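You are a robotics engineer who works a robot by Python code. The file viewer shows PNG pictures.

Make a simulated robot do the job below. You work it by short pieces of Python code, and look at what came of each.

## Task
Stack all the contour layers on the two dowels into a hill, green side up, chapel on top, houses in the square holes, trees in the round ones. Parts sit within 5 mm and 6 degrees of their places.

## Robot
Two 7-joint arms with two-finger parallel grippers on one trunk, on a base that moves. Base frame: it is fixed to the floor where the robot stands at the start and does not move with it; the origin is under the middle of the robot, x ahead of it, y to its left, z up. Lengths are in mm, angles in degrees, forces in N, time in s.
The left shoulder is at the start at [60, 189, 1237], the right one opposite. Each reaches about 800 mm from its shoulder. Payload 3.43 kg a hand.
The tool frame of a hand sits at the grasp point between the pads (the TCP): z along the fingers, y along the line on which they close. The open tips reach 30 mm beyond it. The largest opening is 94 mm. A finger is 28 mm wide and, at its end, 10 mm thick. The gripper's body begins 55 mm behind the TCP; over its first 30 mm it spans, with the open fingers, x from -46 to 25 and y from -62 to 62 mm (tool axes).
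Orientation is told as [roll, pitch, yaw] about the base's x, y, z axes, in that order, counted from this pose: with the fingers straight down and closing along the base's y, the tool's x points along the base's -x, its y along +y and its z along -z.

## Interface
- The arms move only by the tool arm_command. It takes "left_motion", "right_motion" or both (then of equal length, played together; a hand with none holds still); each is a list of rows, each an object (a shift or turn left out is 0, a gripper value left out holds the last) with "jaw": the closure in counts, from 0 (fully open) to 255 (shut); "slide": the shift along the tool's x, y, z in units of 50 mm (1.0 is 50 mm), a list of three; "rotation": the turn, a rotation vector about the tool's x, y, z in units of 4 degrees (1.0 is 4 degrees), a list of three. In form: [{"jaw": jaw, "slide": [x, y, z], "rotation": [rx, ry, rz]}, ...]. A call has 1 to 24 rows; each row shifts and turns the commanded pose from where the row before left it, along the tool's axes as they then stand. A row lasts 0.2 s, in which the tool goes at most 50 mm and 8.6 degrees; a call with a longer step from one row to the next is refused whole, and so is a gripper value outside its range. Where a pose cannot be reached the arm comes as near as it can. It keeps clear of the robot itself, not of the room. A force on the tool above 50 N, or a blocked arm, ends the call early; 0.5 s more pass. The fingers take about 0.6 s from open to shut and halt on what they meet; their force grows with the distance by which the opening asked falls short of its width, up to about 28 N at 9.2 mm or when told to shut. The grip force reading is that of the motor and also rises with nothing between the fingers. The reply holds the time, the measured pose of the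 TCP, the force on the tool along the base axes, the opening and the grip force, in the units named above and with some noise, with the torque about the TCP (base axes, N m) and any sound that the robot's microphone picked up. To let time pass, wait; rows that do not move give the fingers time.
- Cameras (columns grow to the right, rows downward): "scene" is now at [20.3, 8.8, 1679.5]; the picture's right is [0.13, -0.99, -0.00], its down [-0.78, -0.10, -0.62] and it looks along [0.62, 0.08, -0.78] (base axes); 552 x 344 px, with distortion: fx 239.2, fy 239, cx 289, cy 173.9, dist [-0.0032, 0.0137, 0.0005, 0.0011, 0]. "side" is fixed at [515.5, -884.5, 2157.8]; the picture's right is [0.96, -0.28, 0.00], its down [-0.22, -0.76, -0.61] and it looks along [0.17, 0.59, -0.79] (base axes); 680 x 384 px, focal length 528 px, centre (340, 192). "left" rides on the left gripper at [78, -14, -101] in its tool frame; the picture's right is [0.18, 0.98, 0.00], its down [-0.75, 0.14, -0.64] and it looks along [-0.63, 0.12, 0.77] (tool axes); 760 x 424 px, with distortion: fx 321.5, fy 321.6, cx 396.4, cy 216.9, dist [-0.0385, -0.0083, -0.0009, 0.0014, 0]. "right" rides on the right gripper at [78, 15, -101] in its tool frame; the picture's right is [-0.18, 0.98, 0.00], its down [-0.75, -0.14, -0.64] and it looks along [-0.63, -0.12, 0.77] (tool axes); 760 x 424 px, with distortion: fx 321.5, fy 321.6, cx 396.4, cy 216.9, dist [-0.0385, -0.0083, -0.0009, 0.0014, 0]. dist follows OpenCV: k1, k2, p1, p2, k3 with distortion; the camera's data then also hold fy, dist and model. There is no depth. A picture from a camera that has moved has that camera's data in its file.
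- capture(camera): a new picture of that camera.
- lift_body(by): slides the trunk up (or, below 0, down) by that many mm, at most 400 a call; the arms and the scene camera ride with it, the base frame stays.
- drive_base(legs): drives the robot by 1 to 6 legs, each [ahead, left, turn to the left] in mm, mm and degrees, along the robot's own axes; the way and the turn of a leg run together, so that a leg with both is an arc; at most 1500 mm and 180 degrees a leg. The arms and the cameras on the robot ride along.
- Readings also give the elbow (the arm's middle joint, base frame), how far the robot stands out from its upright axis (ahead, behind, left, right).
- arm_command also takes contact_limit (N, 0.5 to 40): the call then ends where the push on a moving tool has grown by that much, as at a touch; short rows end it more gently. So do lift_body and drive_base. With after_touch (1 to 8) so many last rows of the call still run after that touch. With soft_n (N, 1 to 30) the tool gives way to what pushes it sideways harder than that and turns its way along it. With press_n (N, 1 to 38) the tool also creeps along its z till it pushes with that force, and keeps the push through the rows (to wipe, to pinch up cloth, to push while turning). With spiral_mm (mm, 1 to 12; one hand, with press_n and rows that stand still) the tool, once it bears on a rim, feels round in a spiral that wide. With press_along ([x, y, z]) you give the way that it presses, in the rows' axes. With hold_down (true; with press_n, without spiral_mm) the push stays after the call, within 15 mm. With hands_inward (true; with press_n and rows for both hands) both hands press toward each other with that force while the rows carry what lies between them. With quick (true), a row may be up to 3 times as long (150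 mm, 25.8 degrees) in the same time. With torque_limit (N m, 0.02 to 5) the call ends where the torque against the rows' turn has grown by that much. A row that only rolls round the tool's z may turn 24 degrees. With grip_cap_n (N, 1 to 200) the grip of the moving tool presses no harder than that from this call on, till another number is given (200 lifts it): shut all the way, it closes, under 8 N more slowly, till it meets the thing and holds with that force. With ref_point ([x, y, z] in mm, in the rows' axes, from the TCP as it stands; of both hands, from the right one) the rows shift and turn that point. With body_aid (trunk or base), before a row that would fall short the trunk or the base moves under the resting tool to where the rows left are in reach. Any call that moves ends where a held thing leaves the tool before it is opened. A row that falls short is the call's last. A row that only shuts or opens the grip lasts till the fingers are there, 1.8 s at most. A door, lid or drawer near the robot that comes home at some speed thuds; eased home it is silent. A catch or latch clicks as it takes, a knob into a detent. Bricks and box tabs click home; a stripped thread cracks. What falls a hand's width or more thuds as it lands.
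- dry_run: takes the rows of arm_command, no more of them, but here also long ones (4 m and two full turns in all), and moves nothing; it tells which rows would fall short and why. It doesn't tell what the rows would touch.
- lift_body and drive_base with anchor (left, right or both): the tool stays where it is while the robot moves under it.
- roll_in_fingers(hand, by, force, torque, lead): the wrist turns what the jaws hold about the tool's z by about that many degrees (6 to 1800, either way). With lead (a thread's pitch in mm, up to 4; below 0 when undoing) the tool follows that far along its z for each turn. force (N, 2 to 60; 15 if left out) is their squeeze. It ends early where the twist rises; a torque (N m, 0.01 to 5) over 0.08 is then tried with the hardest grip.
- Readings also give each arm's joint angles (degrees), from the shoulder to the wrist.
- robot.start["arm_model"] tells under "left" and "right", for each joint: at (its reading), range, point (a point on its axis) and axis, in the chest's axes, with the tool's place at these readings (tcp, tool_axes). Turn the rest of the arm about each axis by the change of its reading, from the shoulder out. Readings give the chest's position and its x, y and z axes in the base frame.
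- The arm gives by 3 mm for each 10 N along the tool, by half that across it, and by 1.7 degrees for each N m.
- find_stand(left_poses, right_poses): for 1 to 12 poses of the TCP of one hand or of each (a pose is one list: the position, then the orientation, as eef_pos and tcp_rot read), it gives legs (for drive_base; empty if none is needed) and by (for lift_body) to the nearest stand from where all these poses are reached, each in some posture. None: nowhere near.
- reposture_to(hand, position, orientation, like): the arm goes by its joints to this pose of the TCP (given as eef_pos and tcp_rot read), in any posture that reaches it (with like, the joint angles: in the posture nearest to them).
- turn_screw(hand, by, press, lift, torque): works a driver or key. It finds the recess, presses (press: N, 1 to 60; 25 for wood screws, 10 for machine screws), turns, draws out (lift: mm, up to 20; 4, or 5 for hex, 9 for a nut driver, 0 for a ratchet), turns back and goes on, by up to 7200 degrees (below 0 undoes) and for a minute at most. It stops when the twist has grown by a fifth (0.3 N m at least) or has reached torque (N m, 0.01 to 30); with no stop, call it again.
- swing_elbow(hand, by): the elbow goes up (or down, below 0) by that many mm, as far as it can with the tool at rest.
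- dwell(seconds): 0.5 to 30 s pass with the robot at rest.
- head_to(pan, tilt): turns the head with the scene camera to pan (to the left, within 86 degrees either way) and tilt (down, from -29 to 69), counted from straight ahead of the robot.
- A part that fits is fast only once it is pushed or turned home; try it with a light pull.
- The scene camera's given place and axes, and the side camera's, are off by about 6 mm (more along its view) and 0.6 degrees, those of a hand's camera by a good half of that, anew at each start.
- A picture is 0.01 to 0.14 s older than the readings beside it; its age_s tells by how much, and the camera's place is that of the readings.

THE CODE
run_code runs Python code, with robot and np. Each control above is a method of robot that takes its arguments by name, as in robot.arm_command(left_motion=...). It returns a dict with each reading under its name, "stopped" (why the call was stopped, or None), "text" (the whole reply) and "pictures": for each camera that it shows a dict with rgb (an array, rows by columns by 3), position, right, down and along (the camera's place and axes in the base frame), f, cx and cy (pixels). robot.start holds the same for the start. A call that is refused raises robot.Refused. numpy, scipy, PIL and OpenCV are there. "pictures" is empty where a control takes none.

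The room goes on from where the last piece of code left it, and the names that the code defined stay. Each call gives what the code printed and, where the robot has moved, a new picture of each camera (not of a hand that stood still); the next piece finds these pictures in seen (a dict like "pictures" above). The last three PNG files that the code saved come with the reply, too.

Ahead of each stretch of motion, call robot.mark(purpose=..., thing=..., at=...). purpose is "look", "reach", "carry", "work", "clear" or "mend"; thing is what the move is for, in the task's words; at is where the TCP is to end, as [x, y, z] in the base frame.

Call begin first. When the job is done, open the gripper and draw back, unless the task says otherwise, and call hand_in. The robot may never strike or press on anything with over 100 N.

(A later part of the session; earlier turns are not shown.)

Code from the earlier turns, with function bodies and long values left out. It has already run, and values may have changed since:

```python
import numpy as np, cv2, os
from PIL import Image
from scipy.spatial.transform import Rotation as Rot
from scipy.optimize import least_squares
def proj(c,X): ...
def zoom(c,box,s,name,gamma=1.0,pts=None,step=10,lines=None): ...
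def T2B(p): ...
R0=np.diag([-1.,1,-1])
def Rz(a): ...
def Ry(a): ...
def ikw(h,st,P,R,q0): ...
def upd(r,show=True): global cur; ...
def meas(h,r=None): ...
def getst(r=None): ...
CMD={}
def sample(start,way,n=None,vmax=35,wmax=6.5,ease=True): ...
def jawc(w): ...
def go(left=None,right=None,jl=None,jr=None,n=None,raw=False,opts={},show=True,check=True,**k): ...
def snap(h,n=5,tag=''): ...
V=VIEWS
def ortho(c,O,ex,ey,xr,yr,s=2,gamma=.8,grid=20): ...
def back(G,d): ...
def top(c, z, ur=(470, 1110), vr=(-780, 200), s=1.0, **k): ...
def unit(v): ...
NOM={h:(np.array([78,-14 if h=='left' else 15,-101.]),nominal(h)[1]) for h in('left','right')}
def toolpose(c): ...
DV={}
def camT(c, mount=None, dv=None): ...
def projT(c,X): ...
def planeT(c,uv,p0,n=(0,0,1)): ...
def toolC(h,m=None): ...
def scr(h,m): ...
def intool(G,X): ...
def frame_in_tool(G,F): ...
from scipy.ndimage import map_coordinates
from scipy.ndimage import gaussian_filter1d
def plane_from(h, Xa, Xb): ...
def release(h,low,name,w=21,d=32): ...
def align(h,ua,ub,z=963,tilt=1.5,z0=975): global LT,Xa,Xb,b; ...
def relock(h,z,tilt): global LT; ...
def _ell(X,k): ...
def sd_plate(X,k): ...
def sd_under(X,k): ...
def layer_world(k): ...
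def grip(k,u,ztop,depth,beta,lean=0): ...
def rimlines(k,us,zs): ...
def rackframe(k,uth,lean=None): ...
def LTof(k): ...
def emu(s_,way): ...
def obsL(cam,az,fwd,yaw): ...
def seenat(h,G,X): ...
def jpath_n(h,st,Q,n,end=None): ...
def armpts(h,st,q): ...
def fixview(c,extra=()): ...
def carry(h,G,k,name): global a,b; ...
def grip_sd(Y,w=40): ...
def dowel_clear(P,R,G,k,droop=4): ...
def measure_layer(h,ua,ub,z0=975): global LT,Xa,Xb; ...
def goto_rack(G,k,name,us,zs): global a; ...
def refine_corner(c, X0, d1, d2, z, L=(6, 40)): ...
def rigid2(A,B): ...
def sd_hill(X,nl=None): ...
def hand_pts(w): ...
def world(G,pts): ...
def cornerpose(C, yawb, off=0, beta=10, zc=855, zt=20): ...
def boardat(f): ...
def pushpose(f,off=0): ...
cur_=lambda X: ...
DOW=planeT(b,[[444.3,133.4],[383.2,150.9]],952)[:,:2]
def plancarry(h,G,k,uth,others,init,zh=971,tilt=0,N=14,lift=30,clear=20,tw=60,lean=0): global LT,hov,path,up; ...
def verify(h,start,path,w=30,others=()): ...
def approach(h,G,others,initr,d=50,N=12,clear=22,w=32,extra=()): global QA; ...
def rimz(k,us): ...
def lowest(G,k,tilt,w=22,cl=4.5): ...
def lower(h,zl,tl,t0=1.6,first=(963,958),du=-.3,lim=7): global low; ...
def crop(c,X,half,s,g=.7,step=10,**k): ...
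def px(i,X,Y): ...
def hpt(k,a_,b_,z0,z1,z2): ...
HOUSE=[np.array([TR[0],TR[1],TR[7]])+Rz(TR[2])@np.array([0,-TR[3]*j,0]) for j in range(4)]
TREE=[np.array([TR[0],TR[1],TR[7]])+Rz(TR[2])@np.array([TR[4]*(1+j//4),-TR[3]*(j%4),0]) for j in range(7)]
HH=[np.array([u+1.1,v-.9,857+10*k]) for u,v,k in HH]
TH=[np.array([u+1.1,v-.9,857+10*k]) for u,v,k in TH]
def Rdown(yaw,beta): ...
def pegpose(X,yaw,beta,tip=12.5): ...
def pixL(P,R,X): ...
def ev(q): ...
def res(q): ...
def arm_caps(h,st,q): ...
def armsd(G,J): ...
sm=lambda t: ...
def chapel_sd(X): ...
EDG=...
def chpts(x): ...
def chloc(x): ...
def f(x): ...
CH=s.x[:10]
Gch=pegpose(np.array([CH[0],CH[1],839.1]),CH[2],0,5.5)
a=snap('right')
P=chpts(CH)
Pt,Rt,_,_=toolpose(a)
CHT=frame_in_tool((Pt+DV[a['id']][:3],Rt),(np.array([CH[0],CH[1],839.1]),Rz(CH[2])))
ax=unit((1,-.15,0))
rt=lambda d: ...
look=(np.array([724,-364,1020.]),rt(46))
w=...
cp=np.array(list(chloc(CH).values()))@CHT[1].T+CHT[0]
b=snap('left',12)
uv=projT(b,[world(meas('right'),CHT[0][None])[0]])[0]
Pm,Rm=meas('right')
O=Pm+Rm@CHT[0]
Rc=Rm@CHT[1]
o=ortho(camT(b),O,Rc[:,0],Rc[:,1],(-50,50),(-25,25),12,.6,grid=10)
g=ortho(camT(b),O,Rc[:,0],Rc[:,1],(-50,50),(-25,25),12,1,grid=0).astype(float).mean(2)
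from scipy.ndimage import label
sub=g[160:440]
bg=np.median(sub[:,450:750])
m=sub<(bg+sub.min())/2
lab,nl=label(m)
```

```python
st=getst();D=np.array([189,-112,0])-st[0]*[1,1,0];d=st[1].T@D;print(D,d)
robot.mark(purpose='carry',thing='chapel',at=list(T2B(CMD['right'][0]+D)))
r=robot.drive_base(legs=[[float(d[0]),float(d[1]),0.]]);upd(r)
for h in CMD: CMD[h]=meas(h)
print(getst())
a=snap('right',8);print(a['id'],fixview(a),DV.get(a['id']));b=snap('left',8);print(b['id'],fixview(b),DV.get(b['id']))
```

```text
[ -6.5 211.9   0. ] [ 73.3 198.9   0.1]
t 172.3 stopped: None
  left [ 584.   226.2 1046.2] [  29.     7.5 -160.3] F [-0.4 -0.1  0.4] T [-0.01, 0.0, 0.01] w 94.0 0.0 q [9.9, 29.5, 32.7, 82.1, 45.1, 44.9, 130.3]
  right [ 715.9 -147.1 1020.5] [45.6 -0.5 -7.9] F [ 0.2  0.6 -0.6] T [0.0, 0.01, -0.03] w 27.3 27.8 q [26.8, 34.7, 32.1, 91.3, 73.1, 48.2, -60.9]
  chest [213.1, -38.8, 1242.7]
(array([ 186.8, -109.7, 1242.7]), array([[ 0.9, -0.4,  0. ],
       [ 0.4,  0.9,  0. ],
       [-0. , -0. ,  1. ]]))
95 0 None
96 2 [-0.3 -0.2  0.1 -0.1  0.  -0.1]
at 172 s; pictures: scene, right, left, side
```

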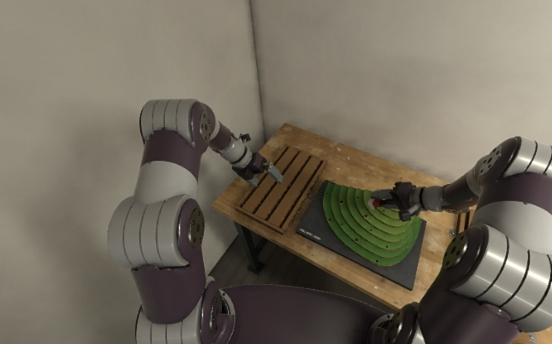

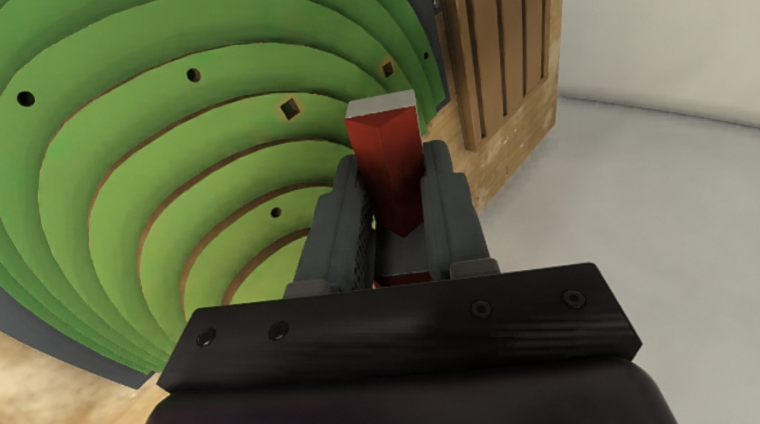

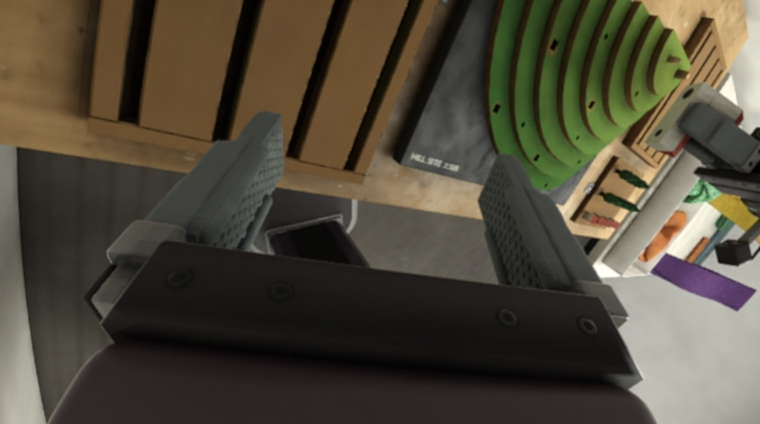

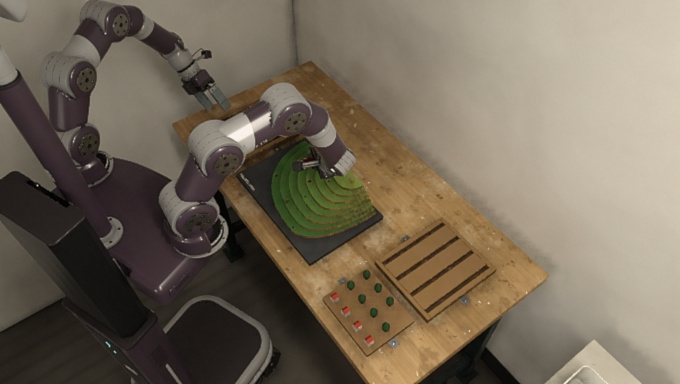

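```python
def fithole(c,X0,sq,r0=None,yaw=.8,win=1.6,iters=5,z=None,full=False):
    X=np.array(X0,float);im=c['rgb'].astype(float);g=im[...,1]-.35*im[...,0];cc=camT(c);r=r0 or (5 if sq else 3)
    for it in range(iters):
        if sq:
            R=Rz(yaw);t=np.linspace(-.65,.65,12)*r;an=np.repeat(np.arange(4)*np.pi/2+np.radians(yaw),12);d=np.c_[np.cos(an),np.sin(an),0*an];tt=np.tile(t,4);base=np.c_[-np.sin(an),np.cos(an),0*an]*tt[:,None]
        else:
            an=np.linspace(0,2*np.pi,48,endpoint=False);d=np.c_[np.cos(an),np.sin(an),0*an];base=0*d;tt=0*an
        w_=win*(1.6 if it<2 else 1);rr=np.linspace(max(r-w_,.3),r+w_,81)
        q=proj(cc,T2B((X+base[:,None]+d[:,None]*rr[None,:,None]).reshape(-1,3)));pr=map_coordinates(g,[q[:,1],q[:,0]],order=3,mode='nearest').reshape(48,81)
        gr=gaussian_filter1d(pr,3,axis=1,order=1,mode='nearest');w=np.maximum(gr-.5*gr.max(1,keepdims=True),0)+1e-12;k=(w*rr).sum(1)/w.sum(1)
        A=np.c_[np.ones(48),np.cos(an),np.sin(an),-tt];s=least_squares(lambda x:np.r_[A@x-k,x[3]*.3],[r,0,0,0],loss='soft_l1',f_scale=.1).x
        X=X+[s[1],s[2],0];r=s[0] if it>0 else r
        if sq and it>1: yaw+=np.degrees(s[3])
    return X,2*r,float(np.std(A@s-k)),yaw
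def patch(c,X,half=12,s=8,g=.7):
    return top(camT(c),X[2],(X[0]-half,X[0]+half),(X[1]-half,X[1]+half),s,gamma=g,grid=0)[:2*half*s,:2*half*s]
ALL=HH+TH;rows=[]
for i in (67,83,90,92,95,96):
    row=[patch(V[i],X,12,5) for X in ALL]
    for p in row: cv2.drawMarker(p,(60,60),(255,0,255),cv2.MARKER_CROSS,9,1)
    rows.append(np.hstack(row))
Image.fromarray(np.vstack(rows)).save('a.png')
```

```text
at 172 s; pictures: a.png
```

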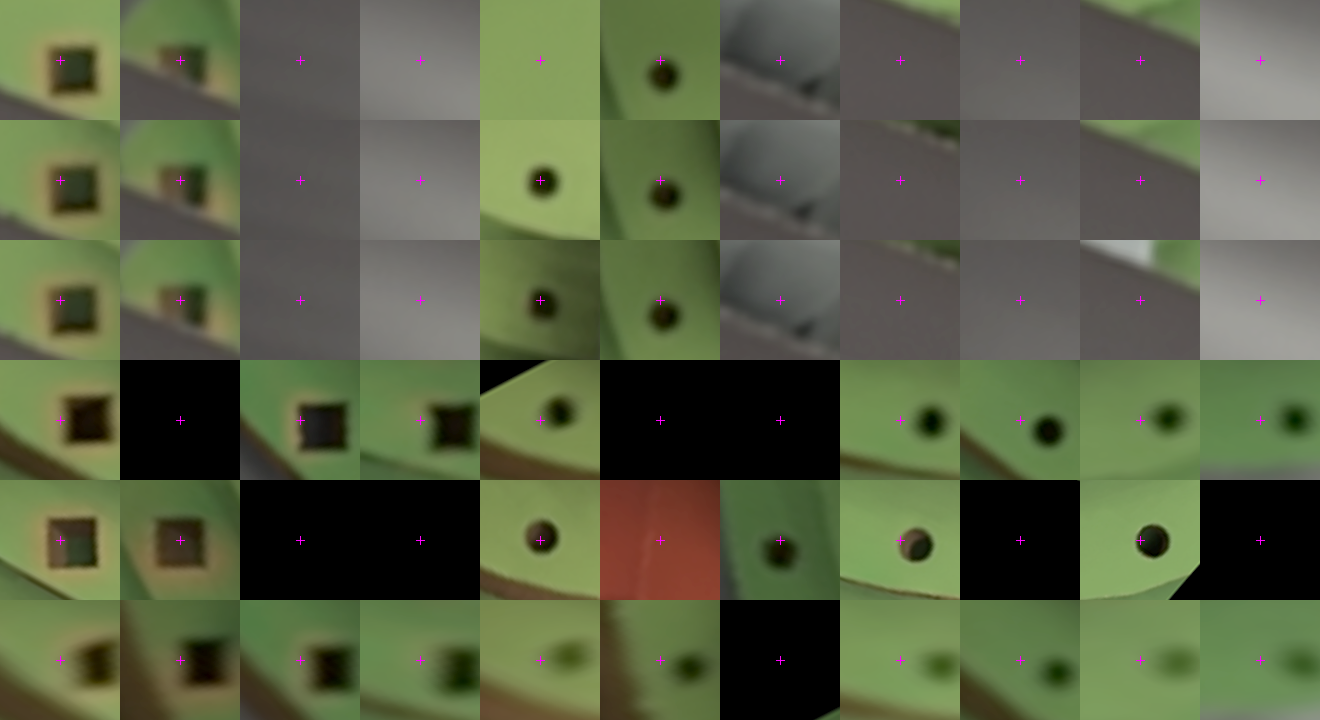

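```python
VIS={90:{0:(-2,-3),4:(-.5,-.5),5:(-3,-.7)},95:{0:(-.5,-2.5),1:(-.5,0),4:(.7,-.3),6:(-2.5,0),7:(-1,-3),9:(0,-2.5)},92:{0:(0,-5.5),2:(-1.5,-4.5),3:(-1,-6.5),4:(1.5,-4),7:(-.5,-6),8:(-2,-5.5),9:(.5,-5.5),10:(0,-7)}}
FH={}
for i,d in VIS.items():
    for j,o in d.items():
        X,dia,e,yw=fithole(V[i],ALL[j]+[*o,0],j<4);FH[i,j]=X;print(i,j,X.round(2).tolist(),round(dia,2),round(e,2),round(yw,1))
st=getst()
def chpose(z,yaw=0,du=0,dv=0):
    R=Rz(-90+np.degrees(np.arctan2(-(DOW[1]-DOW[0])[0],(DOW[1]-DOW[0])[1]))+yaw);Rt=R@CHT[1].T;return np.r_[DOW.mean(0)+[du,dv],z]-Rt@CHT[0],Rt
for z in (985,970,937):
    q,e=ikw('right',st,*chpose(z),[0,45,10,80,0,45,120]);print(z,chpose(z)[0],q.round(0),round(e,2))
hv=chpose(975);Pt,Rt=hv;cR=np.array([78,15,-101.]);c0=toolC('right')
def pixR(G,X): return proj(c0,intool(G,np.array(X,float)))
print(pixR(hv,[[*DOW[1],952],[*DOW[1],937],TH[0],TH[1],HH[0],HH[1]]).round(0))
```

```text
90 0 [701.62, -122.42, 907.0] 9.73 0.07 3.2
90 4 [740.11, -171.38, 927.0] 6.04 0.11 0.8
90 5 [763.44, -70.16, 907.0] 5.99 0.05 0.8
95 0 [703.06, -122.25, 907.0] 10.1 0.05 1.5
95 1 [729.6, -20.83, 887.0] 9.94 0.07 0.7
95 4 [741.81, -171.18, 927.0] 6.71 0.05 0.8
95 6 [750.53, 48.11, 867.0] 6.41 0.13 0.8
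95 7 [663.12, -157.04, 897.0] 6.83 0.07 0.8
95 9 [636.93, -223.4, 887.0] 6.74 0.04 0.8
92 0 [703.72, -125.47, 907.0] 9.48 0.1 2.4
92 2 [646.7, -12.44, 867.0] 9.64 0.09 1.6
92 3 [615.64, -128.68, 877.0] 9.1 0.11 0.6
92 4 [742.66, -174.67, 927.0] 5.94 0.09 0.8
92 7 [663.66, -160.07, 897.0] 5.77 0.08 0.8
92 8 [644.88, -60.5, 877.0] 6.0 0.03 0.8
92 9 [637.47, -226.65, 887.0] 5.41 0.07 0.8
92 10 [582.18, -214.88, 867.0] 5.21 0.06 0.8
985 [ 790.2 -196.2 1020.6] [14. 49. 10. 78. -0. 43. 97.] 0.01
970 [ 790.2 -196.2 1005.6] [14. 50. 11. 77. -0. 42. 97.] 0.02
937 [ 790.2 -196.2  972.6] [14. 54. 12. 75. -0. 39. 97.] 0.02
[[ 388.  102.]
 [ 389.   92.]
 [ 306.   98.]
 [ 297. -145.]
 [ 218.    8.]
 [ 215. -206.]]
at 172 s; pictures: none, as the robot has not moved
```

```python
hv=chpose(991);w=sample(CMD['right'],[hv],wmax=7.5)
print(len(w),[round(sd_hill(world(p,np.r_[cp,hand_pts(27)])).min()) for p in w],pixR(hv,[[*DOW[1],952]]))
robot.mark(purpose='carry',thing='chapel',at=list(T2B(chpose(937)[0])))
r=go(raw=True,right=w)
a=snap('right',8);print(a['id'],fixview(a),DV.get(a['id']));b=snap('left',8);print(b['id'],fixview(b))
ci=lambda X,r_:np.array(X)+r_*np.c_[np.cos(np.linspace(0,6.29,30)),np.sin(np.linspace(0,6.29,30)),np.zeros(30)]
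zoom(a,(280,20,460,160),8,'a.png',.7,step=20,lines=[projT(a,ci([*DOW[1],952],2.5)),projT(a,ci([*DOW[1],937],4)),projT(a,ci(FH[90,4],3.2))])
uv=projT(b,[[*DOW.mean(0),970]])[0];zoom(b,(uv[0]-45,uv[1]-40,uv[0]+45,uv[1]+40),11,'b.png',.7)
```

```text
14 [52, 44, 38, 33, 32, 33, 36, 33, 32, 32, 34, 36, 39, 40] [[389.   91.2]]
t 175.4 stopped: None
  left [ 583.4  224.3 1046.3] [  29.1    7.6 -160.5] F [ 0.3 -0.4  0. ] T [-0.02, -0.02, -0.04] w 94.0 0.0 q [9.9, 29.3, 32.7, 82.2, 45.2, 44.9, 130.2]
  right [ 790.4 -198.3 1027.2] [ -0.3  -0.5 -89. ] F [-0.2  0.2  0.4] T [0.02, -0.02, 0.02] w 27.3 28.2 q [14.3, 53.3, -1.8, 85.7, -0.6, 43.0, 97.5]
  > right joints allow a turn about the tool's z of: [70.0, -270.0]
  chest [214.1, -39.9, 1242.3]
   right rows 14 meas-cmd [ 0.2 -2.1  0.6] [-0.28, 0.12, 0.17]
97 6 [ 1.   0.1  0.3  0.  -0.  -0.1]
98 2
at 175 s; pictures: scene, right, side, a.png, b.png
```

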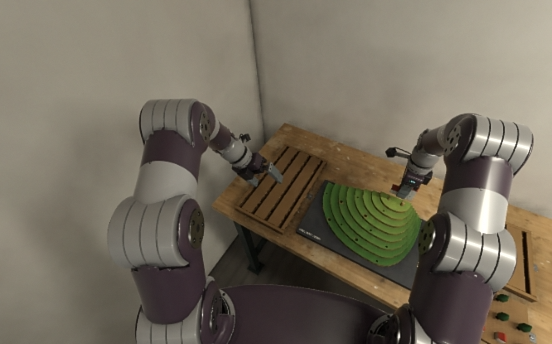

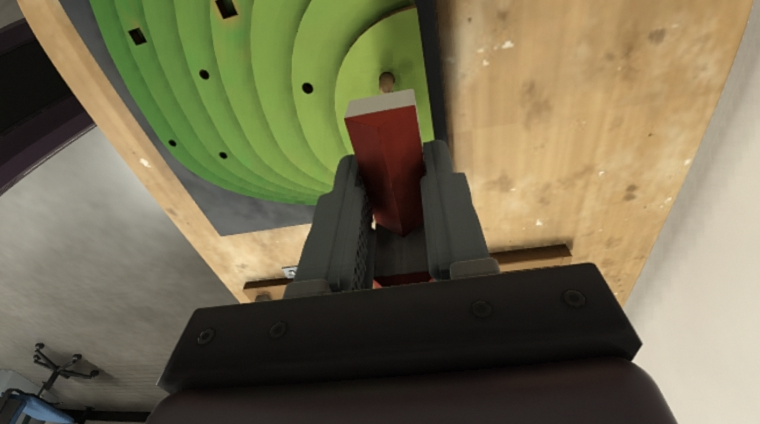

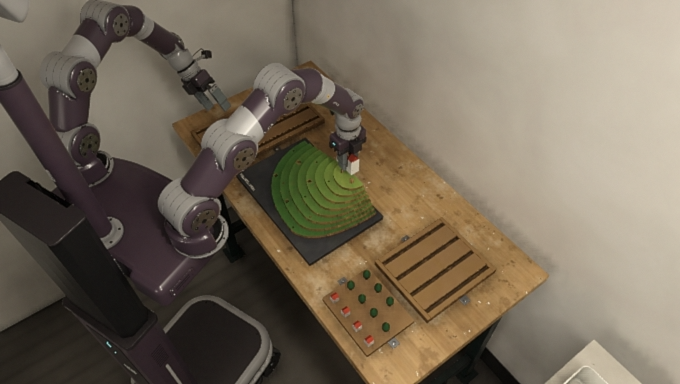

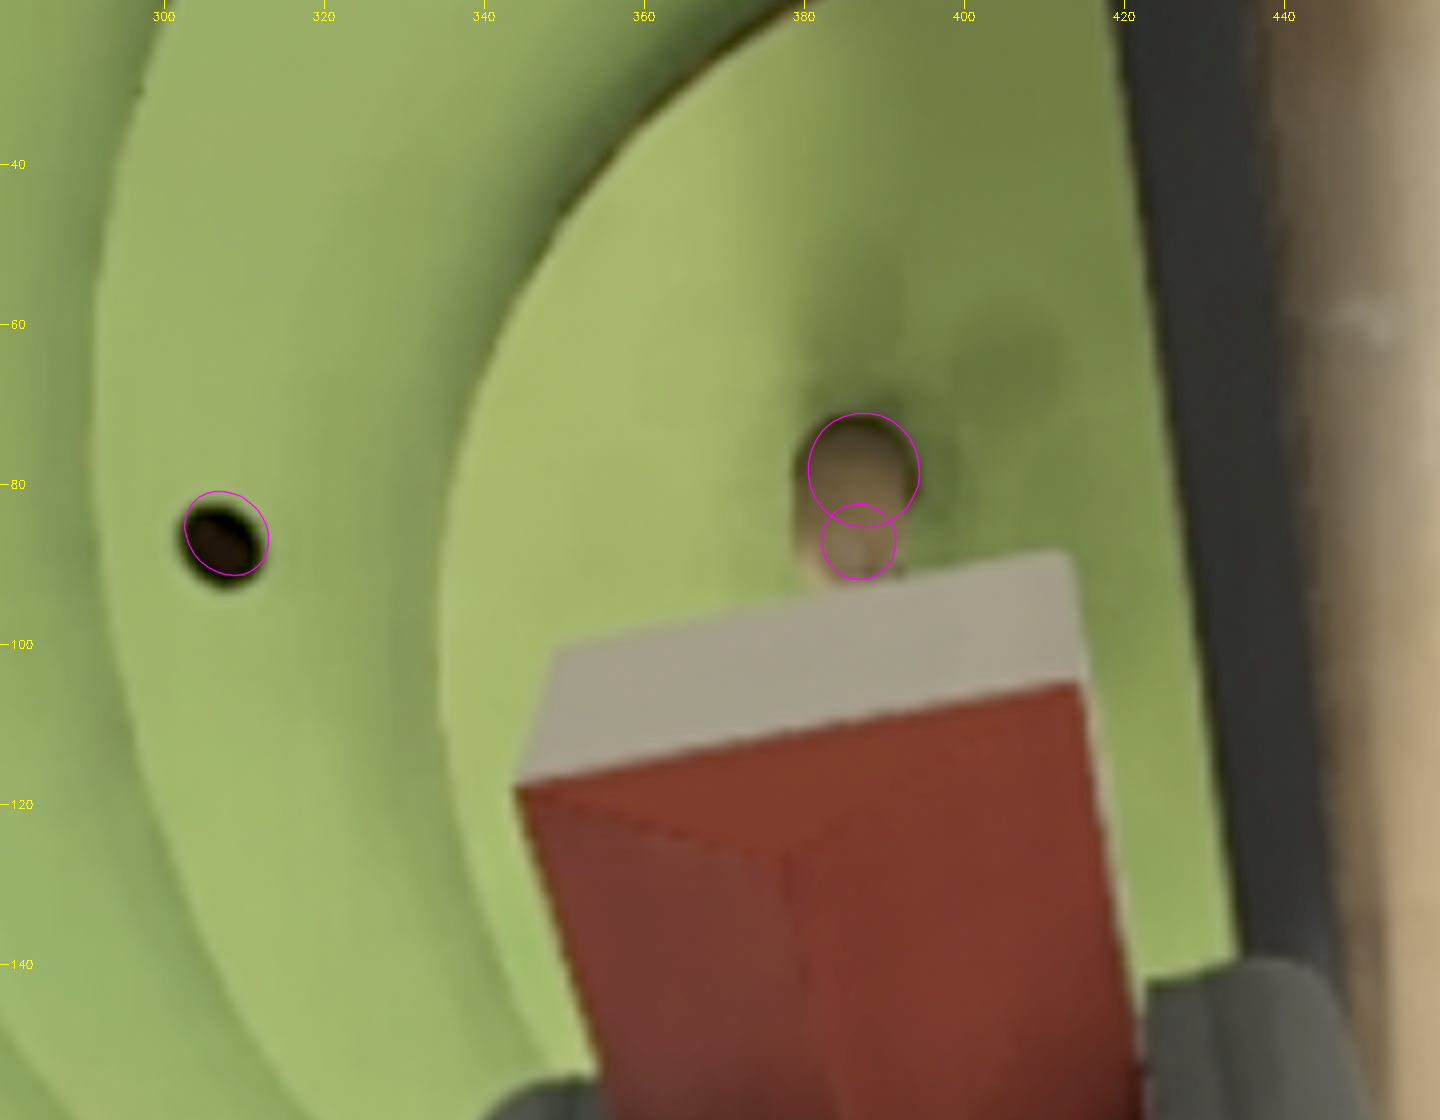

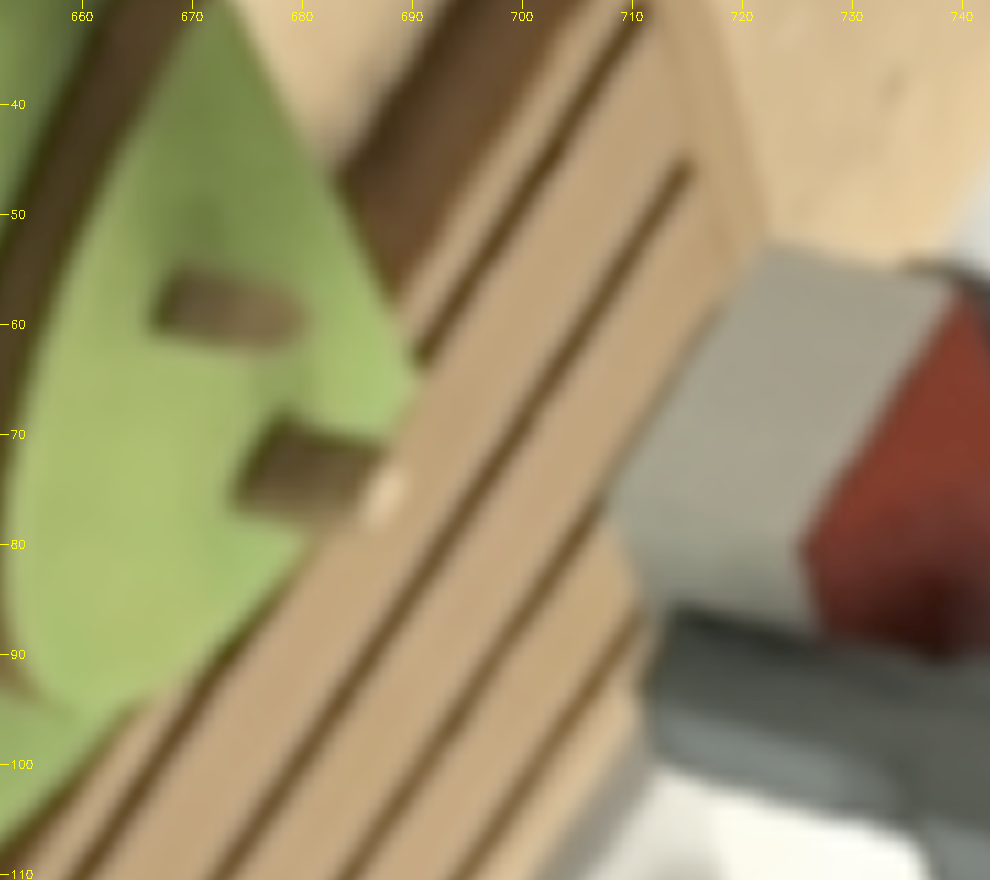

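```python
L=[proj(c0,np.array([CHT[0]+CHT[1]@chloc(CH)[k] for k in e])) for e in EDG+[('nlb','nrb'),('nrb','nrt'),('nrt','nlt'),('nr','rt'),('tln','tRn')]]
Image.fromarray(np.hstack([zoom(V[i],(335,75,440,295),5,None,.6,step=20,lines=L) for i in (93,95,97)])).save('a.png')
for j,o in{4:(0,-1),7:(-1,-3),9:(0,-3),3:(-1,-4),10:(0,-4),0:(-1,-3)}.items():
    X,dia,e,yw=fithole(a,ALL[j]+[*o,0],j<4);FH[97,j]=X;print(j,X.round(2).tolist(),round(dia,2),round(e,2),round(yw,1))
print(planeT(a,[[385.3,88.6]],952),DOW[1]);Pt,Rt,_,_=toolpose(a);print(Pt,CMD['right'][0],DV[a['id']].round(2))
```

```text
4 [739.34, -172.24, 927.0] 6.58 0.05 0.8
7 [661.02, -157.99, 897.0] 6.62 0.07 0.8
9 [634.85, -224.28, 887.0] 6.22 0.07 0.8
3 [613.48, -126.87, 877.0] 9.92 0.07 1.7
10 [580.1, -212.93, 867.0] 6.26 0.07 0.8
0 [700.96, -123.32, 907.0] 9.95 0.34 1.1
[[ 789. -173.  952.]] [ 789.9 -172.4]
[ 790.1 -198.2 1027. ] [ 790.2 -196.2 1026.6] [ 1.   0.1  0.3  0.  -0.  -0.1]
at 175 s; pictures: a.png
```

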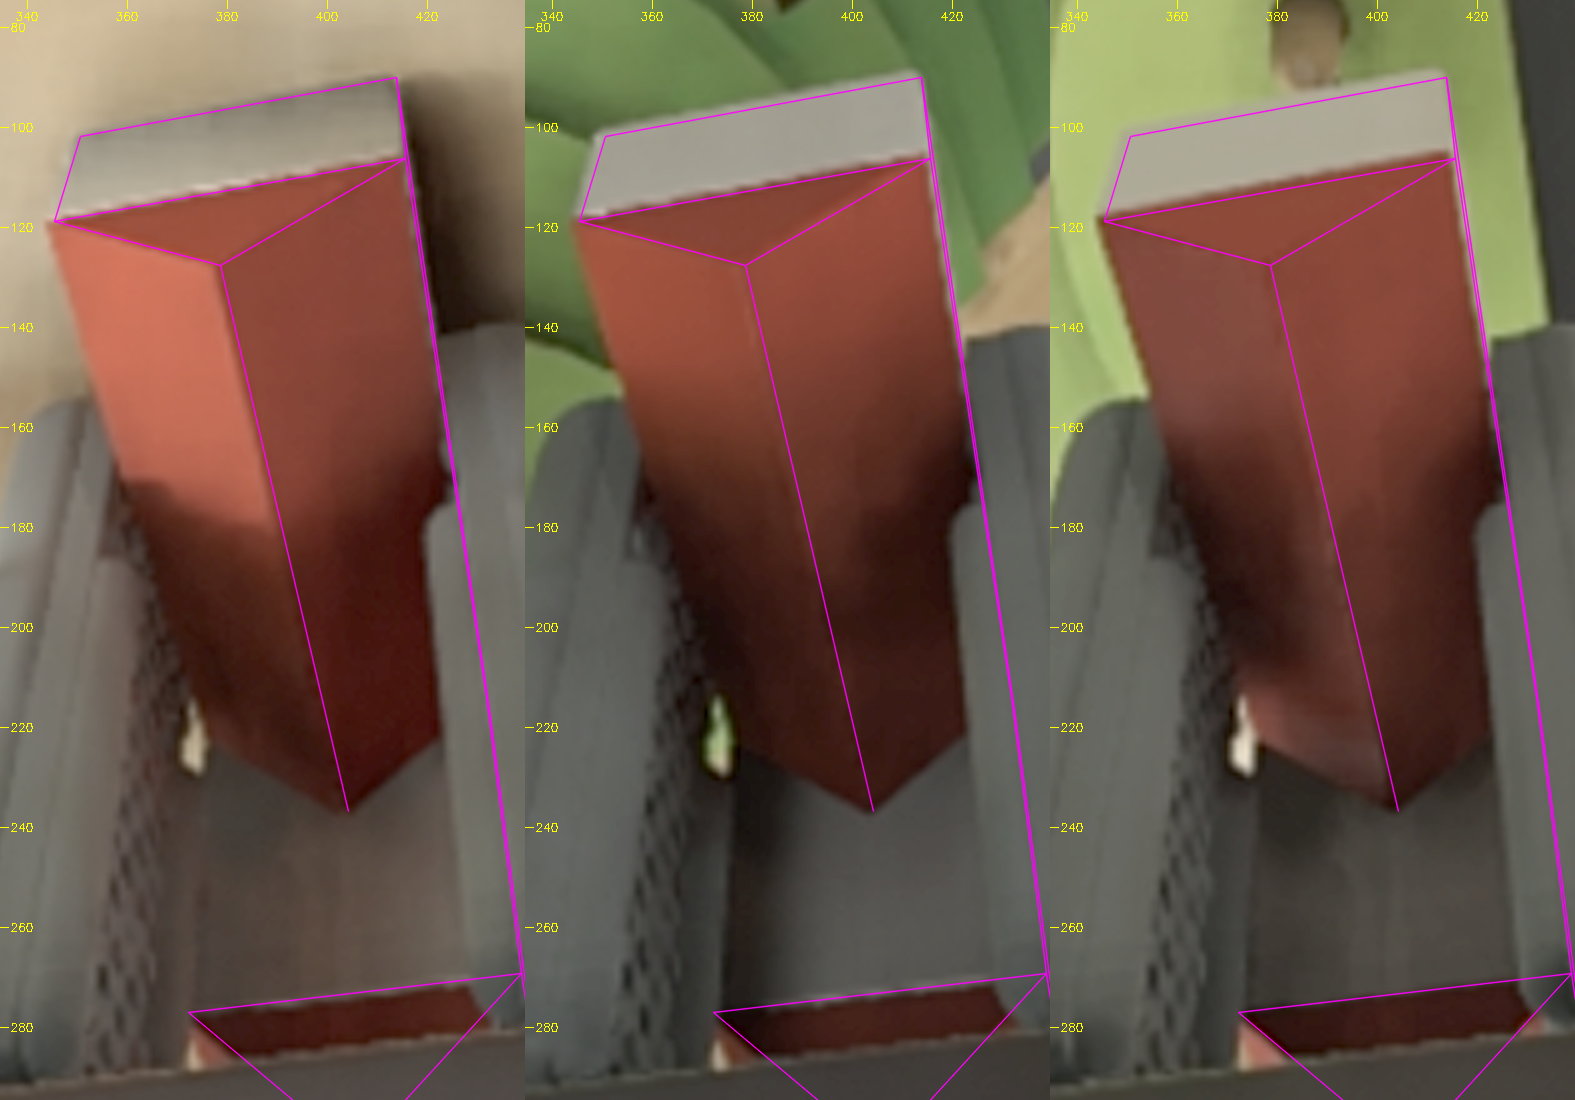

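```python
def viewpose(c):
    P,Rt,_,_=toolpose(c);d=DV.get(c['id'],np.zeros(6));cam=P+Rt@NOM[c['name']][0];dR=Rot.from_rotvec(np.radians(d[3:])).as_matrix();R=dR@Rt
    return cam+d[:3]-R@NOM[c['name']][0],R
def tocmd(h,c,Gd,krot=1.):
    P,R=viewpose(c);dr=Rot.from_matrix(Gd[1]@R.T).as_rotvec();return CMD[h][0]+Gd[0]-P,Rot.from_rotvec(dr*krot).as_matrix()@CMD[h][1]
CHT=(np.array([.3,0,35.6]),Ry(.5)@CHT[1]) if (Ry(.5)@[0,0,1])[0]>0 else None
off=np.array([-.85,-.75]);Gd=chpose(958,0,*off);print(viewpose(a)[0],Gd[0],Rot.from_matrix(Gd[1]@viewpose(a)[1].T).as_rotvec(degrees=True).round(2))
H7=FH[97,4]-np.r_[DOW.mean(0)+off,937]
T_=tocmd('right',a,Gd);print(T_[0]-CMD['right'][0])
mid=(T_[0]+[0,0,14],T_[1]);r=go(right=[mid,T_],vmax=14)
a=snap('right',8);print(a['id'],fixview(a));X7=fithole(a,FH[97,4],False)[0];Pv,Rv=viewpose(a);print('chapel bottom minus dowel mid',(Pv+Rv@CHT[0]-(X7-H7)).round(2),'axes',(Rv@CHT[1]).round(3).tolist())
b=snap('left',8);zoom(b,(uv[0]-45,uv[1]-40,uv[0]+45,uv[1]+40),11,'b.png',.7)
```

```text
[ 791.  -198.  1027.3] [ 789.4 -197.1  993.6] [-0.3 -0.1 -0. ]
[ -1.6   0.8 -33.7]
t 176.6 stopped: None
  left [ 583.4  224.4 1046.3] [  29.1    7.6 -160.5] F [-1.1 -0.4 -0.3] T [0.0, 0.01, 0.0] w 94.0 0.2 q [9.9, 29.3, 32.7, 82.2, 45.2, 44.9, 130.2]
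  right [ 790.5 -198.5  991.9] [ -0.2  -0.4 -88.9] F [ 0.  -0.8  0.2] T [0.01, -0.0, 0.02] w 27.3 27.7 q [14.2, 56.8, -0.1, 84.3, -0.6, 39.2, 97.4]
  > right joints allow a turn about the tool's z of: [70.0, -270.0]
  chest [214.1, -39.9, 1242.3]
   right rows 4 meas-cmd [ 2.  -3.1 -1.1] [0.1, 0.08, 0.29]
99 6
chapel bottom minus dowel mid [ 1.1 -0.1 20. ] axes [[0.013, 1.0, 0.001], [-1.0, 0.013, -0.007], [-0.007, -0.001, 1.0]]
at 177 s; pictures: scene, right, side, b.png
```

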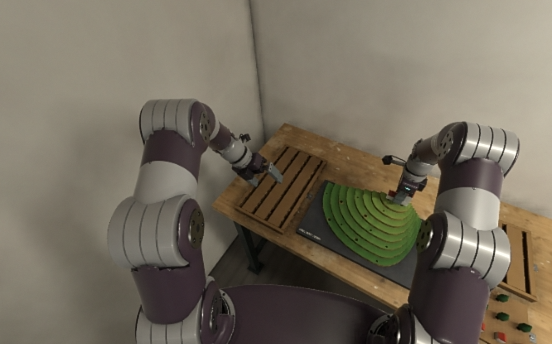

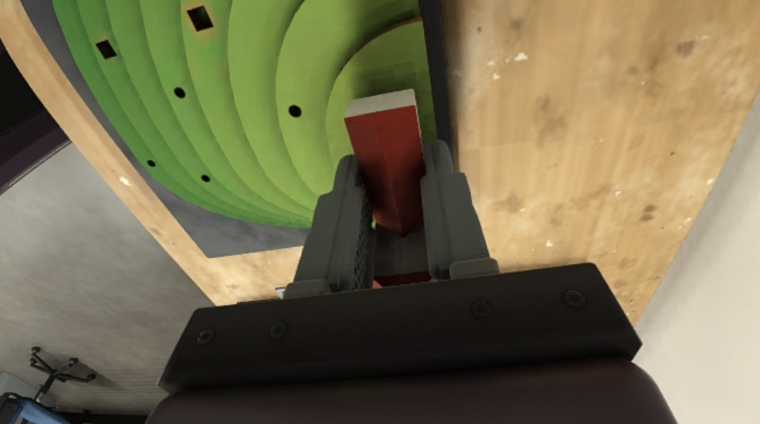

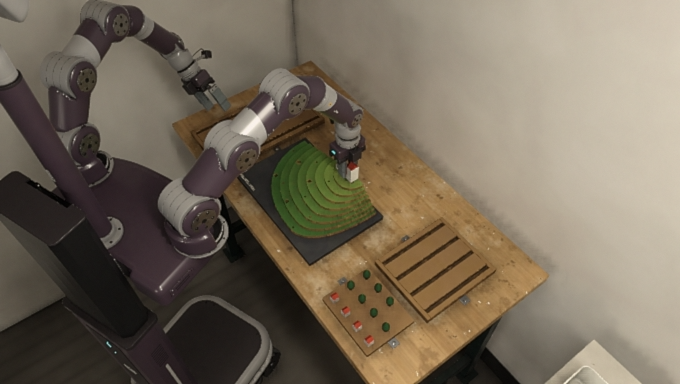

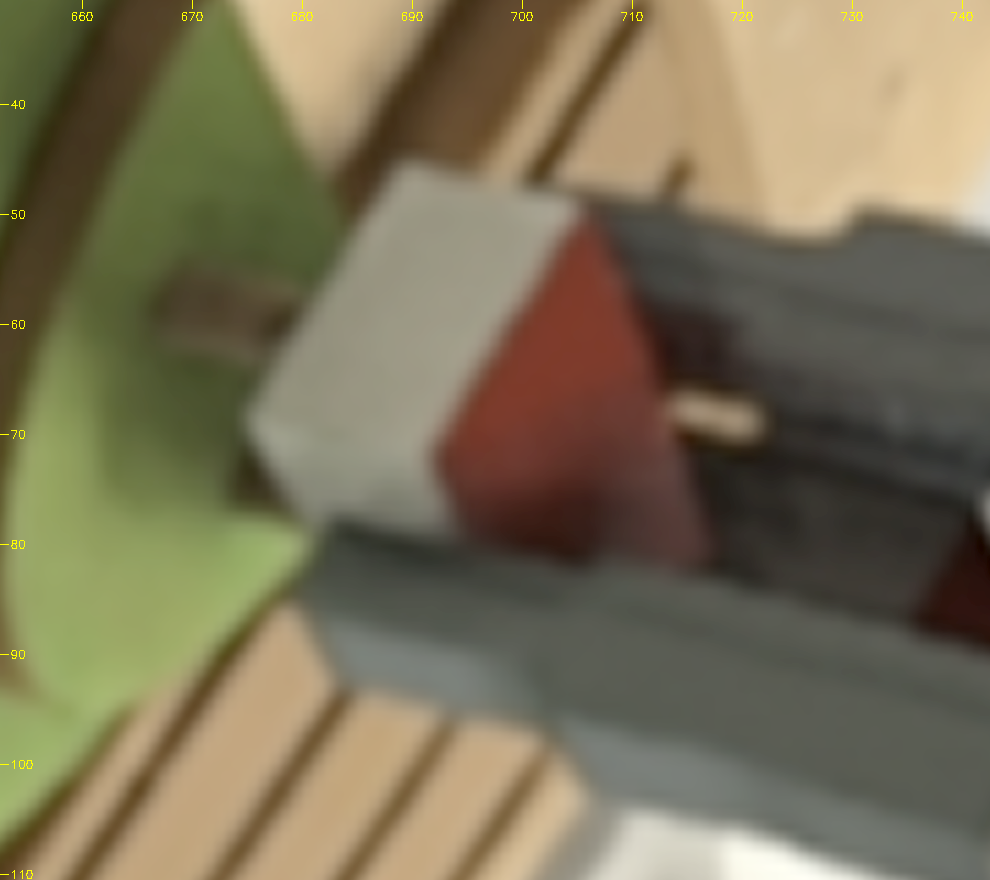

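```python
P0,Rc_=CMD['right'];z0=meas('right')[0][2]
w=[(P0+[-1.2,.1,-dz],Rc_) for dz in (2.5,8,15,22.5)]
r=go(raw=True,right=w,opts=dict(contact_limit=6));print('sank',z0-meas('right')[0][2])
a=snap('right',8);print(a['id'],fixview(a));X7=fithole(a,FH[97,4],False)[0];Pv,Rv=viewpose(a);print('chapel bottom minus dowel mid',(Pv+Rv@CHT[0]-(X7-H7)).round(2))
b=snap('left',8);zoom(b,(uv[0]-45,uv[1]-40,uv[0]+45,uv[1]+40),11,'b.png',.7)
```

```text
t 178.3 stopped: stopped in row 4 (right hand): the force on the tool changed by as much as was asked; the commanded pose now lies on the row's line, as far along as the tool got
  left [ 583.5  224.3 1046.2] [  29.1    7.6 -160.5] F [0.1 1.4 0.8] T [-0.0, -0.06, -0.02] w 94.0 0.1 q [9.9, 29.4, 32.7, 82.2, 45.1, 44.9, 130.3]
  right [ 789.1 -197.3  975.5] [ -0.1  -0.4 -89. ] F [ 1.3 -1.2  0.3] T [-0.03, -0.01, 0.07] w 27.3 28.7 q [14.1, 58.5, 0.8, 83.6, -0.7, 37.1, 97.7]
  > right joints allow a turn about the tool's z of: [70.0, -270.0]
  > stopped in row 4 (right hand): the force on the tool changed by as much as was asked; the commanded pose now lies on the row's line, as far along as the tool got
  chest [214.2, -39.9, 1242.3]
   right rows 4 meas-cmd [0. 0. 0.] [0.0, 0.0, 0.0]
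sank 16.399999999999977
101 6
chapel bottom minus dowel mid [0.1 0.9 2. ]
at 178 s; pictures: scene, right, side, b.png
```

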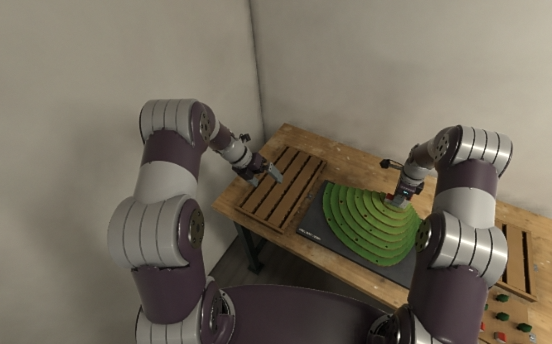

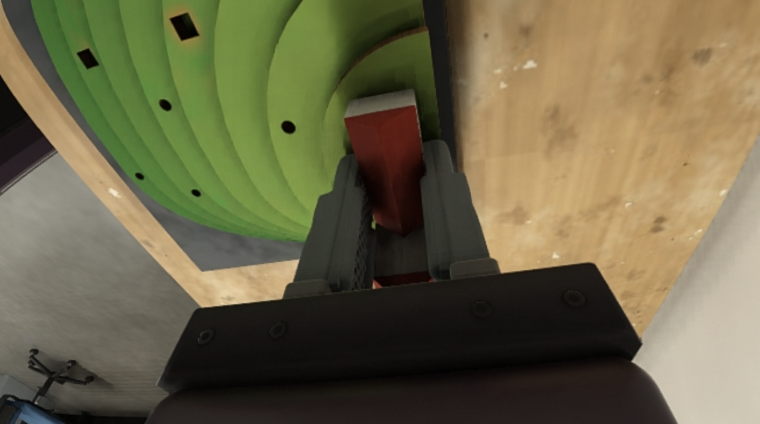

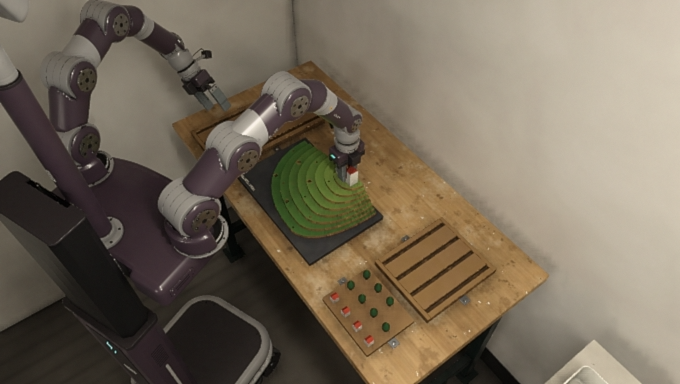

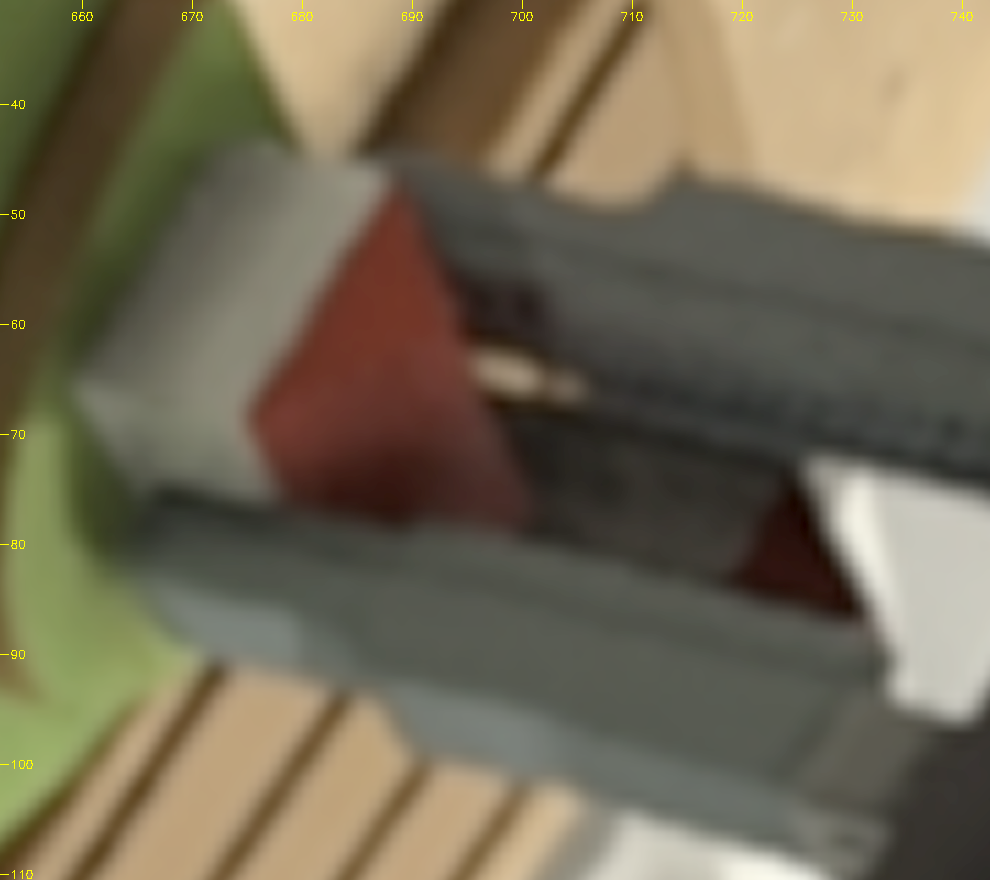

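```python
b98=V[98];corr=np.array([669.3,58.3])-projT(b98,[[*DOW[1],937]])[0];corr2=np.array([678.5,73.])-projT(b98,[[*DOW[0],937]])[0];corr3=np.array([687.8,75.2])-projT(b98,[[*DOW[0],952]])[0];print(corr,corr2,corr3)
cr=(corr+corr2+corr3)/3
Rc=Rz(-89.3);P={k:np.r_[DOW.mean(0),937]+Rc@v for k,v in chloc(np.r_[CH[:4],27.8,CH[5:]]).items()}
E2=[('nlb','nrb'),('nrb','nrt'),('nrt','nlt'),('nlb','nlt'),('nlt','nr'),('nr','nrt'),('nrb','frb')]
zoom(b,(uv[0]-45,uv[1]-40,uv[0]+45,uv[1]+40),11,'b.png',.7,lines=[projT(b98,[P[i],P[j]])+cr for i,j in E2])
```

```text
[2.6 1.5] [3.7 0.9] [1.2 0.2]
at 178 s; pictures: b.png
```

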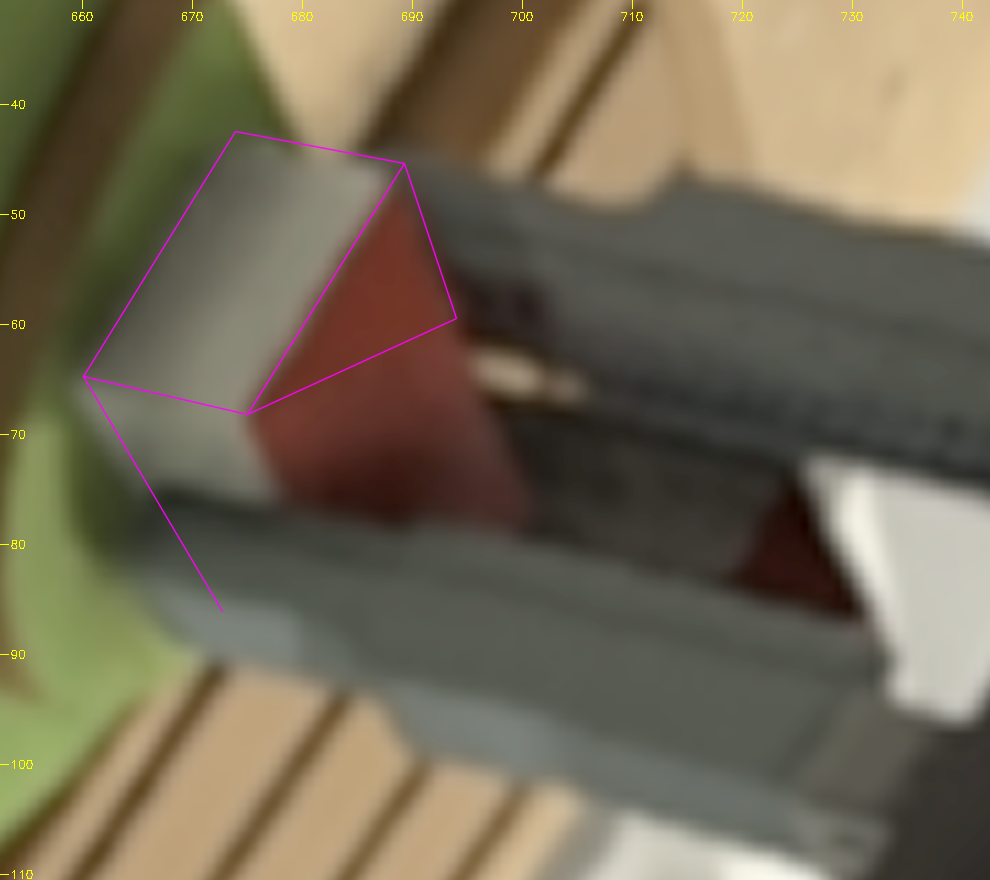

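```python
for j,o in{4:(0,-1),7:(-1,-3),9:(0,-3),3:(-1,-4),10:(0,-4),0:(-1,-3)}.items():
    print(j,[fithole(V[i],ALL[j]+[*o,0],j<4)[0][:2].round(1).tolist() for i in (97,99,101)])
ZL=lambda k:857.6+10.1*k
HOLE={0:(701.6,-122.4,5),1:(728.2,-21,3),2:(645,-9.5,1),3:(614.2,-126,2),4:(740.1,-171.4,7),5:(763.4,-70.2,5),6:(749,48,1),7:(661.8,-157.2,4),8:(643.2,-57.6,2),9:(635.6,-223.5,3),10:(580.8,-212,1)}
HL={j:v[2] for j,v in HOLE.items()};HOLE={j:np.array([v[0],v[1],ZL(v[2])]) for j,v in HOLE.items()}
st=getst();print(st[0],st[0]+st[1]@[60,-189,0])
def qinit(st,P,yaw=0):
    sh=st[0]+st[1]@[60,-189,0];bg=np.degrees(np.arctan2(P[1]-sh[1],P[0]-sh[0]));psi=np.degrees(np.arctan2(st[1][1,0],st[1][0,0]));d=np.hypot(*(P-sh)[:2])
    q4=2*np.degrees(np.arccos(min(d/610,.98)));return np.array([psi-bg,88-q4/2,5,q4,0,35,bg-yaw])
for dz in (0,60,90,120):
    s_=(st[0]-[0,0,dz],st[1]);o=[]
    for X in HOUSE+TREE+list(HOLE.values()):
        G=pegpose(X,0,0);q,e=ikw('right',s_,*G,qinit(s_,G[0]));o.append('%d%s'%(round(q[5]),'!' if e>1 else ''))
    print(dz,'houses',o[:4],'trees',o[4:11],'sq',o[11:15],'round',o[15:])
```

```text
4 [[739.3, -172.2], [739.3, -172.5], [739.2, -172.6]]
7 [[661.0, -158.0], [660.8, -158.3], [660.6, -158.2]]
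9 [[634.9, -224.3], [634.6, -224.6], [634.5, -224.6]]
3 [[613.5, -126.9], [613.1, -127.0], [613.0, -127.0]]
10 [[580.1, -212.9], [579.8, -213.2], [579.7, -213.2]]
0 [[701.0, -123.3], [700.7, -123.5], [700.7, -123.5]]
[ 187.4 -111.1 1242.3] [ 314.3 -263.5 1242.1]
0 houses ['-1', '6', '13', '21'] trees ['7', '13', '20', '28', '16', '22', '28'] sq ['23', '34', '20', '5'] round ['29', '38', '47', '13', '16', '5', '-7']
60 houses ['6', '12', '19', '26'] trees ['13', '19', '25', '32', '21', '26', '32'] sq ['29', '39', '25', '12'] round ['36', '43', '50', '20', '22', '12', '0']
90 houses ['10', '16', '22', '29'] trees ['17', '22', '28', '35', '24', '29', '35'] sq ['33', '42', '29', '16'] round ['40', '46', '51', '24', '25', '17', '5']
120 houses ['14', '20', '26', '32'] trees ['21', '26', '31', '38', '28', '33', '38'] sq ['37', '46', '32', '21'] round ['44', '50', '51!', '29', '29', '22', '11']
at 178 s; pictures: none, as the robot has not moved
```

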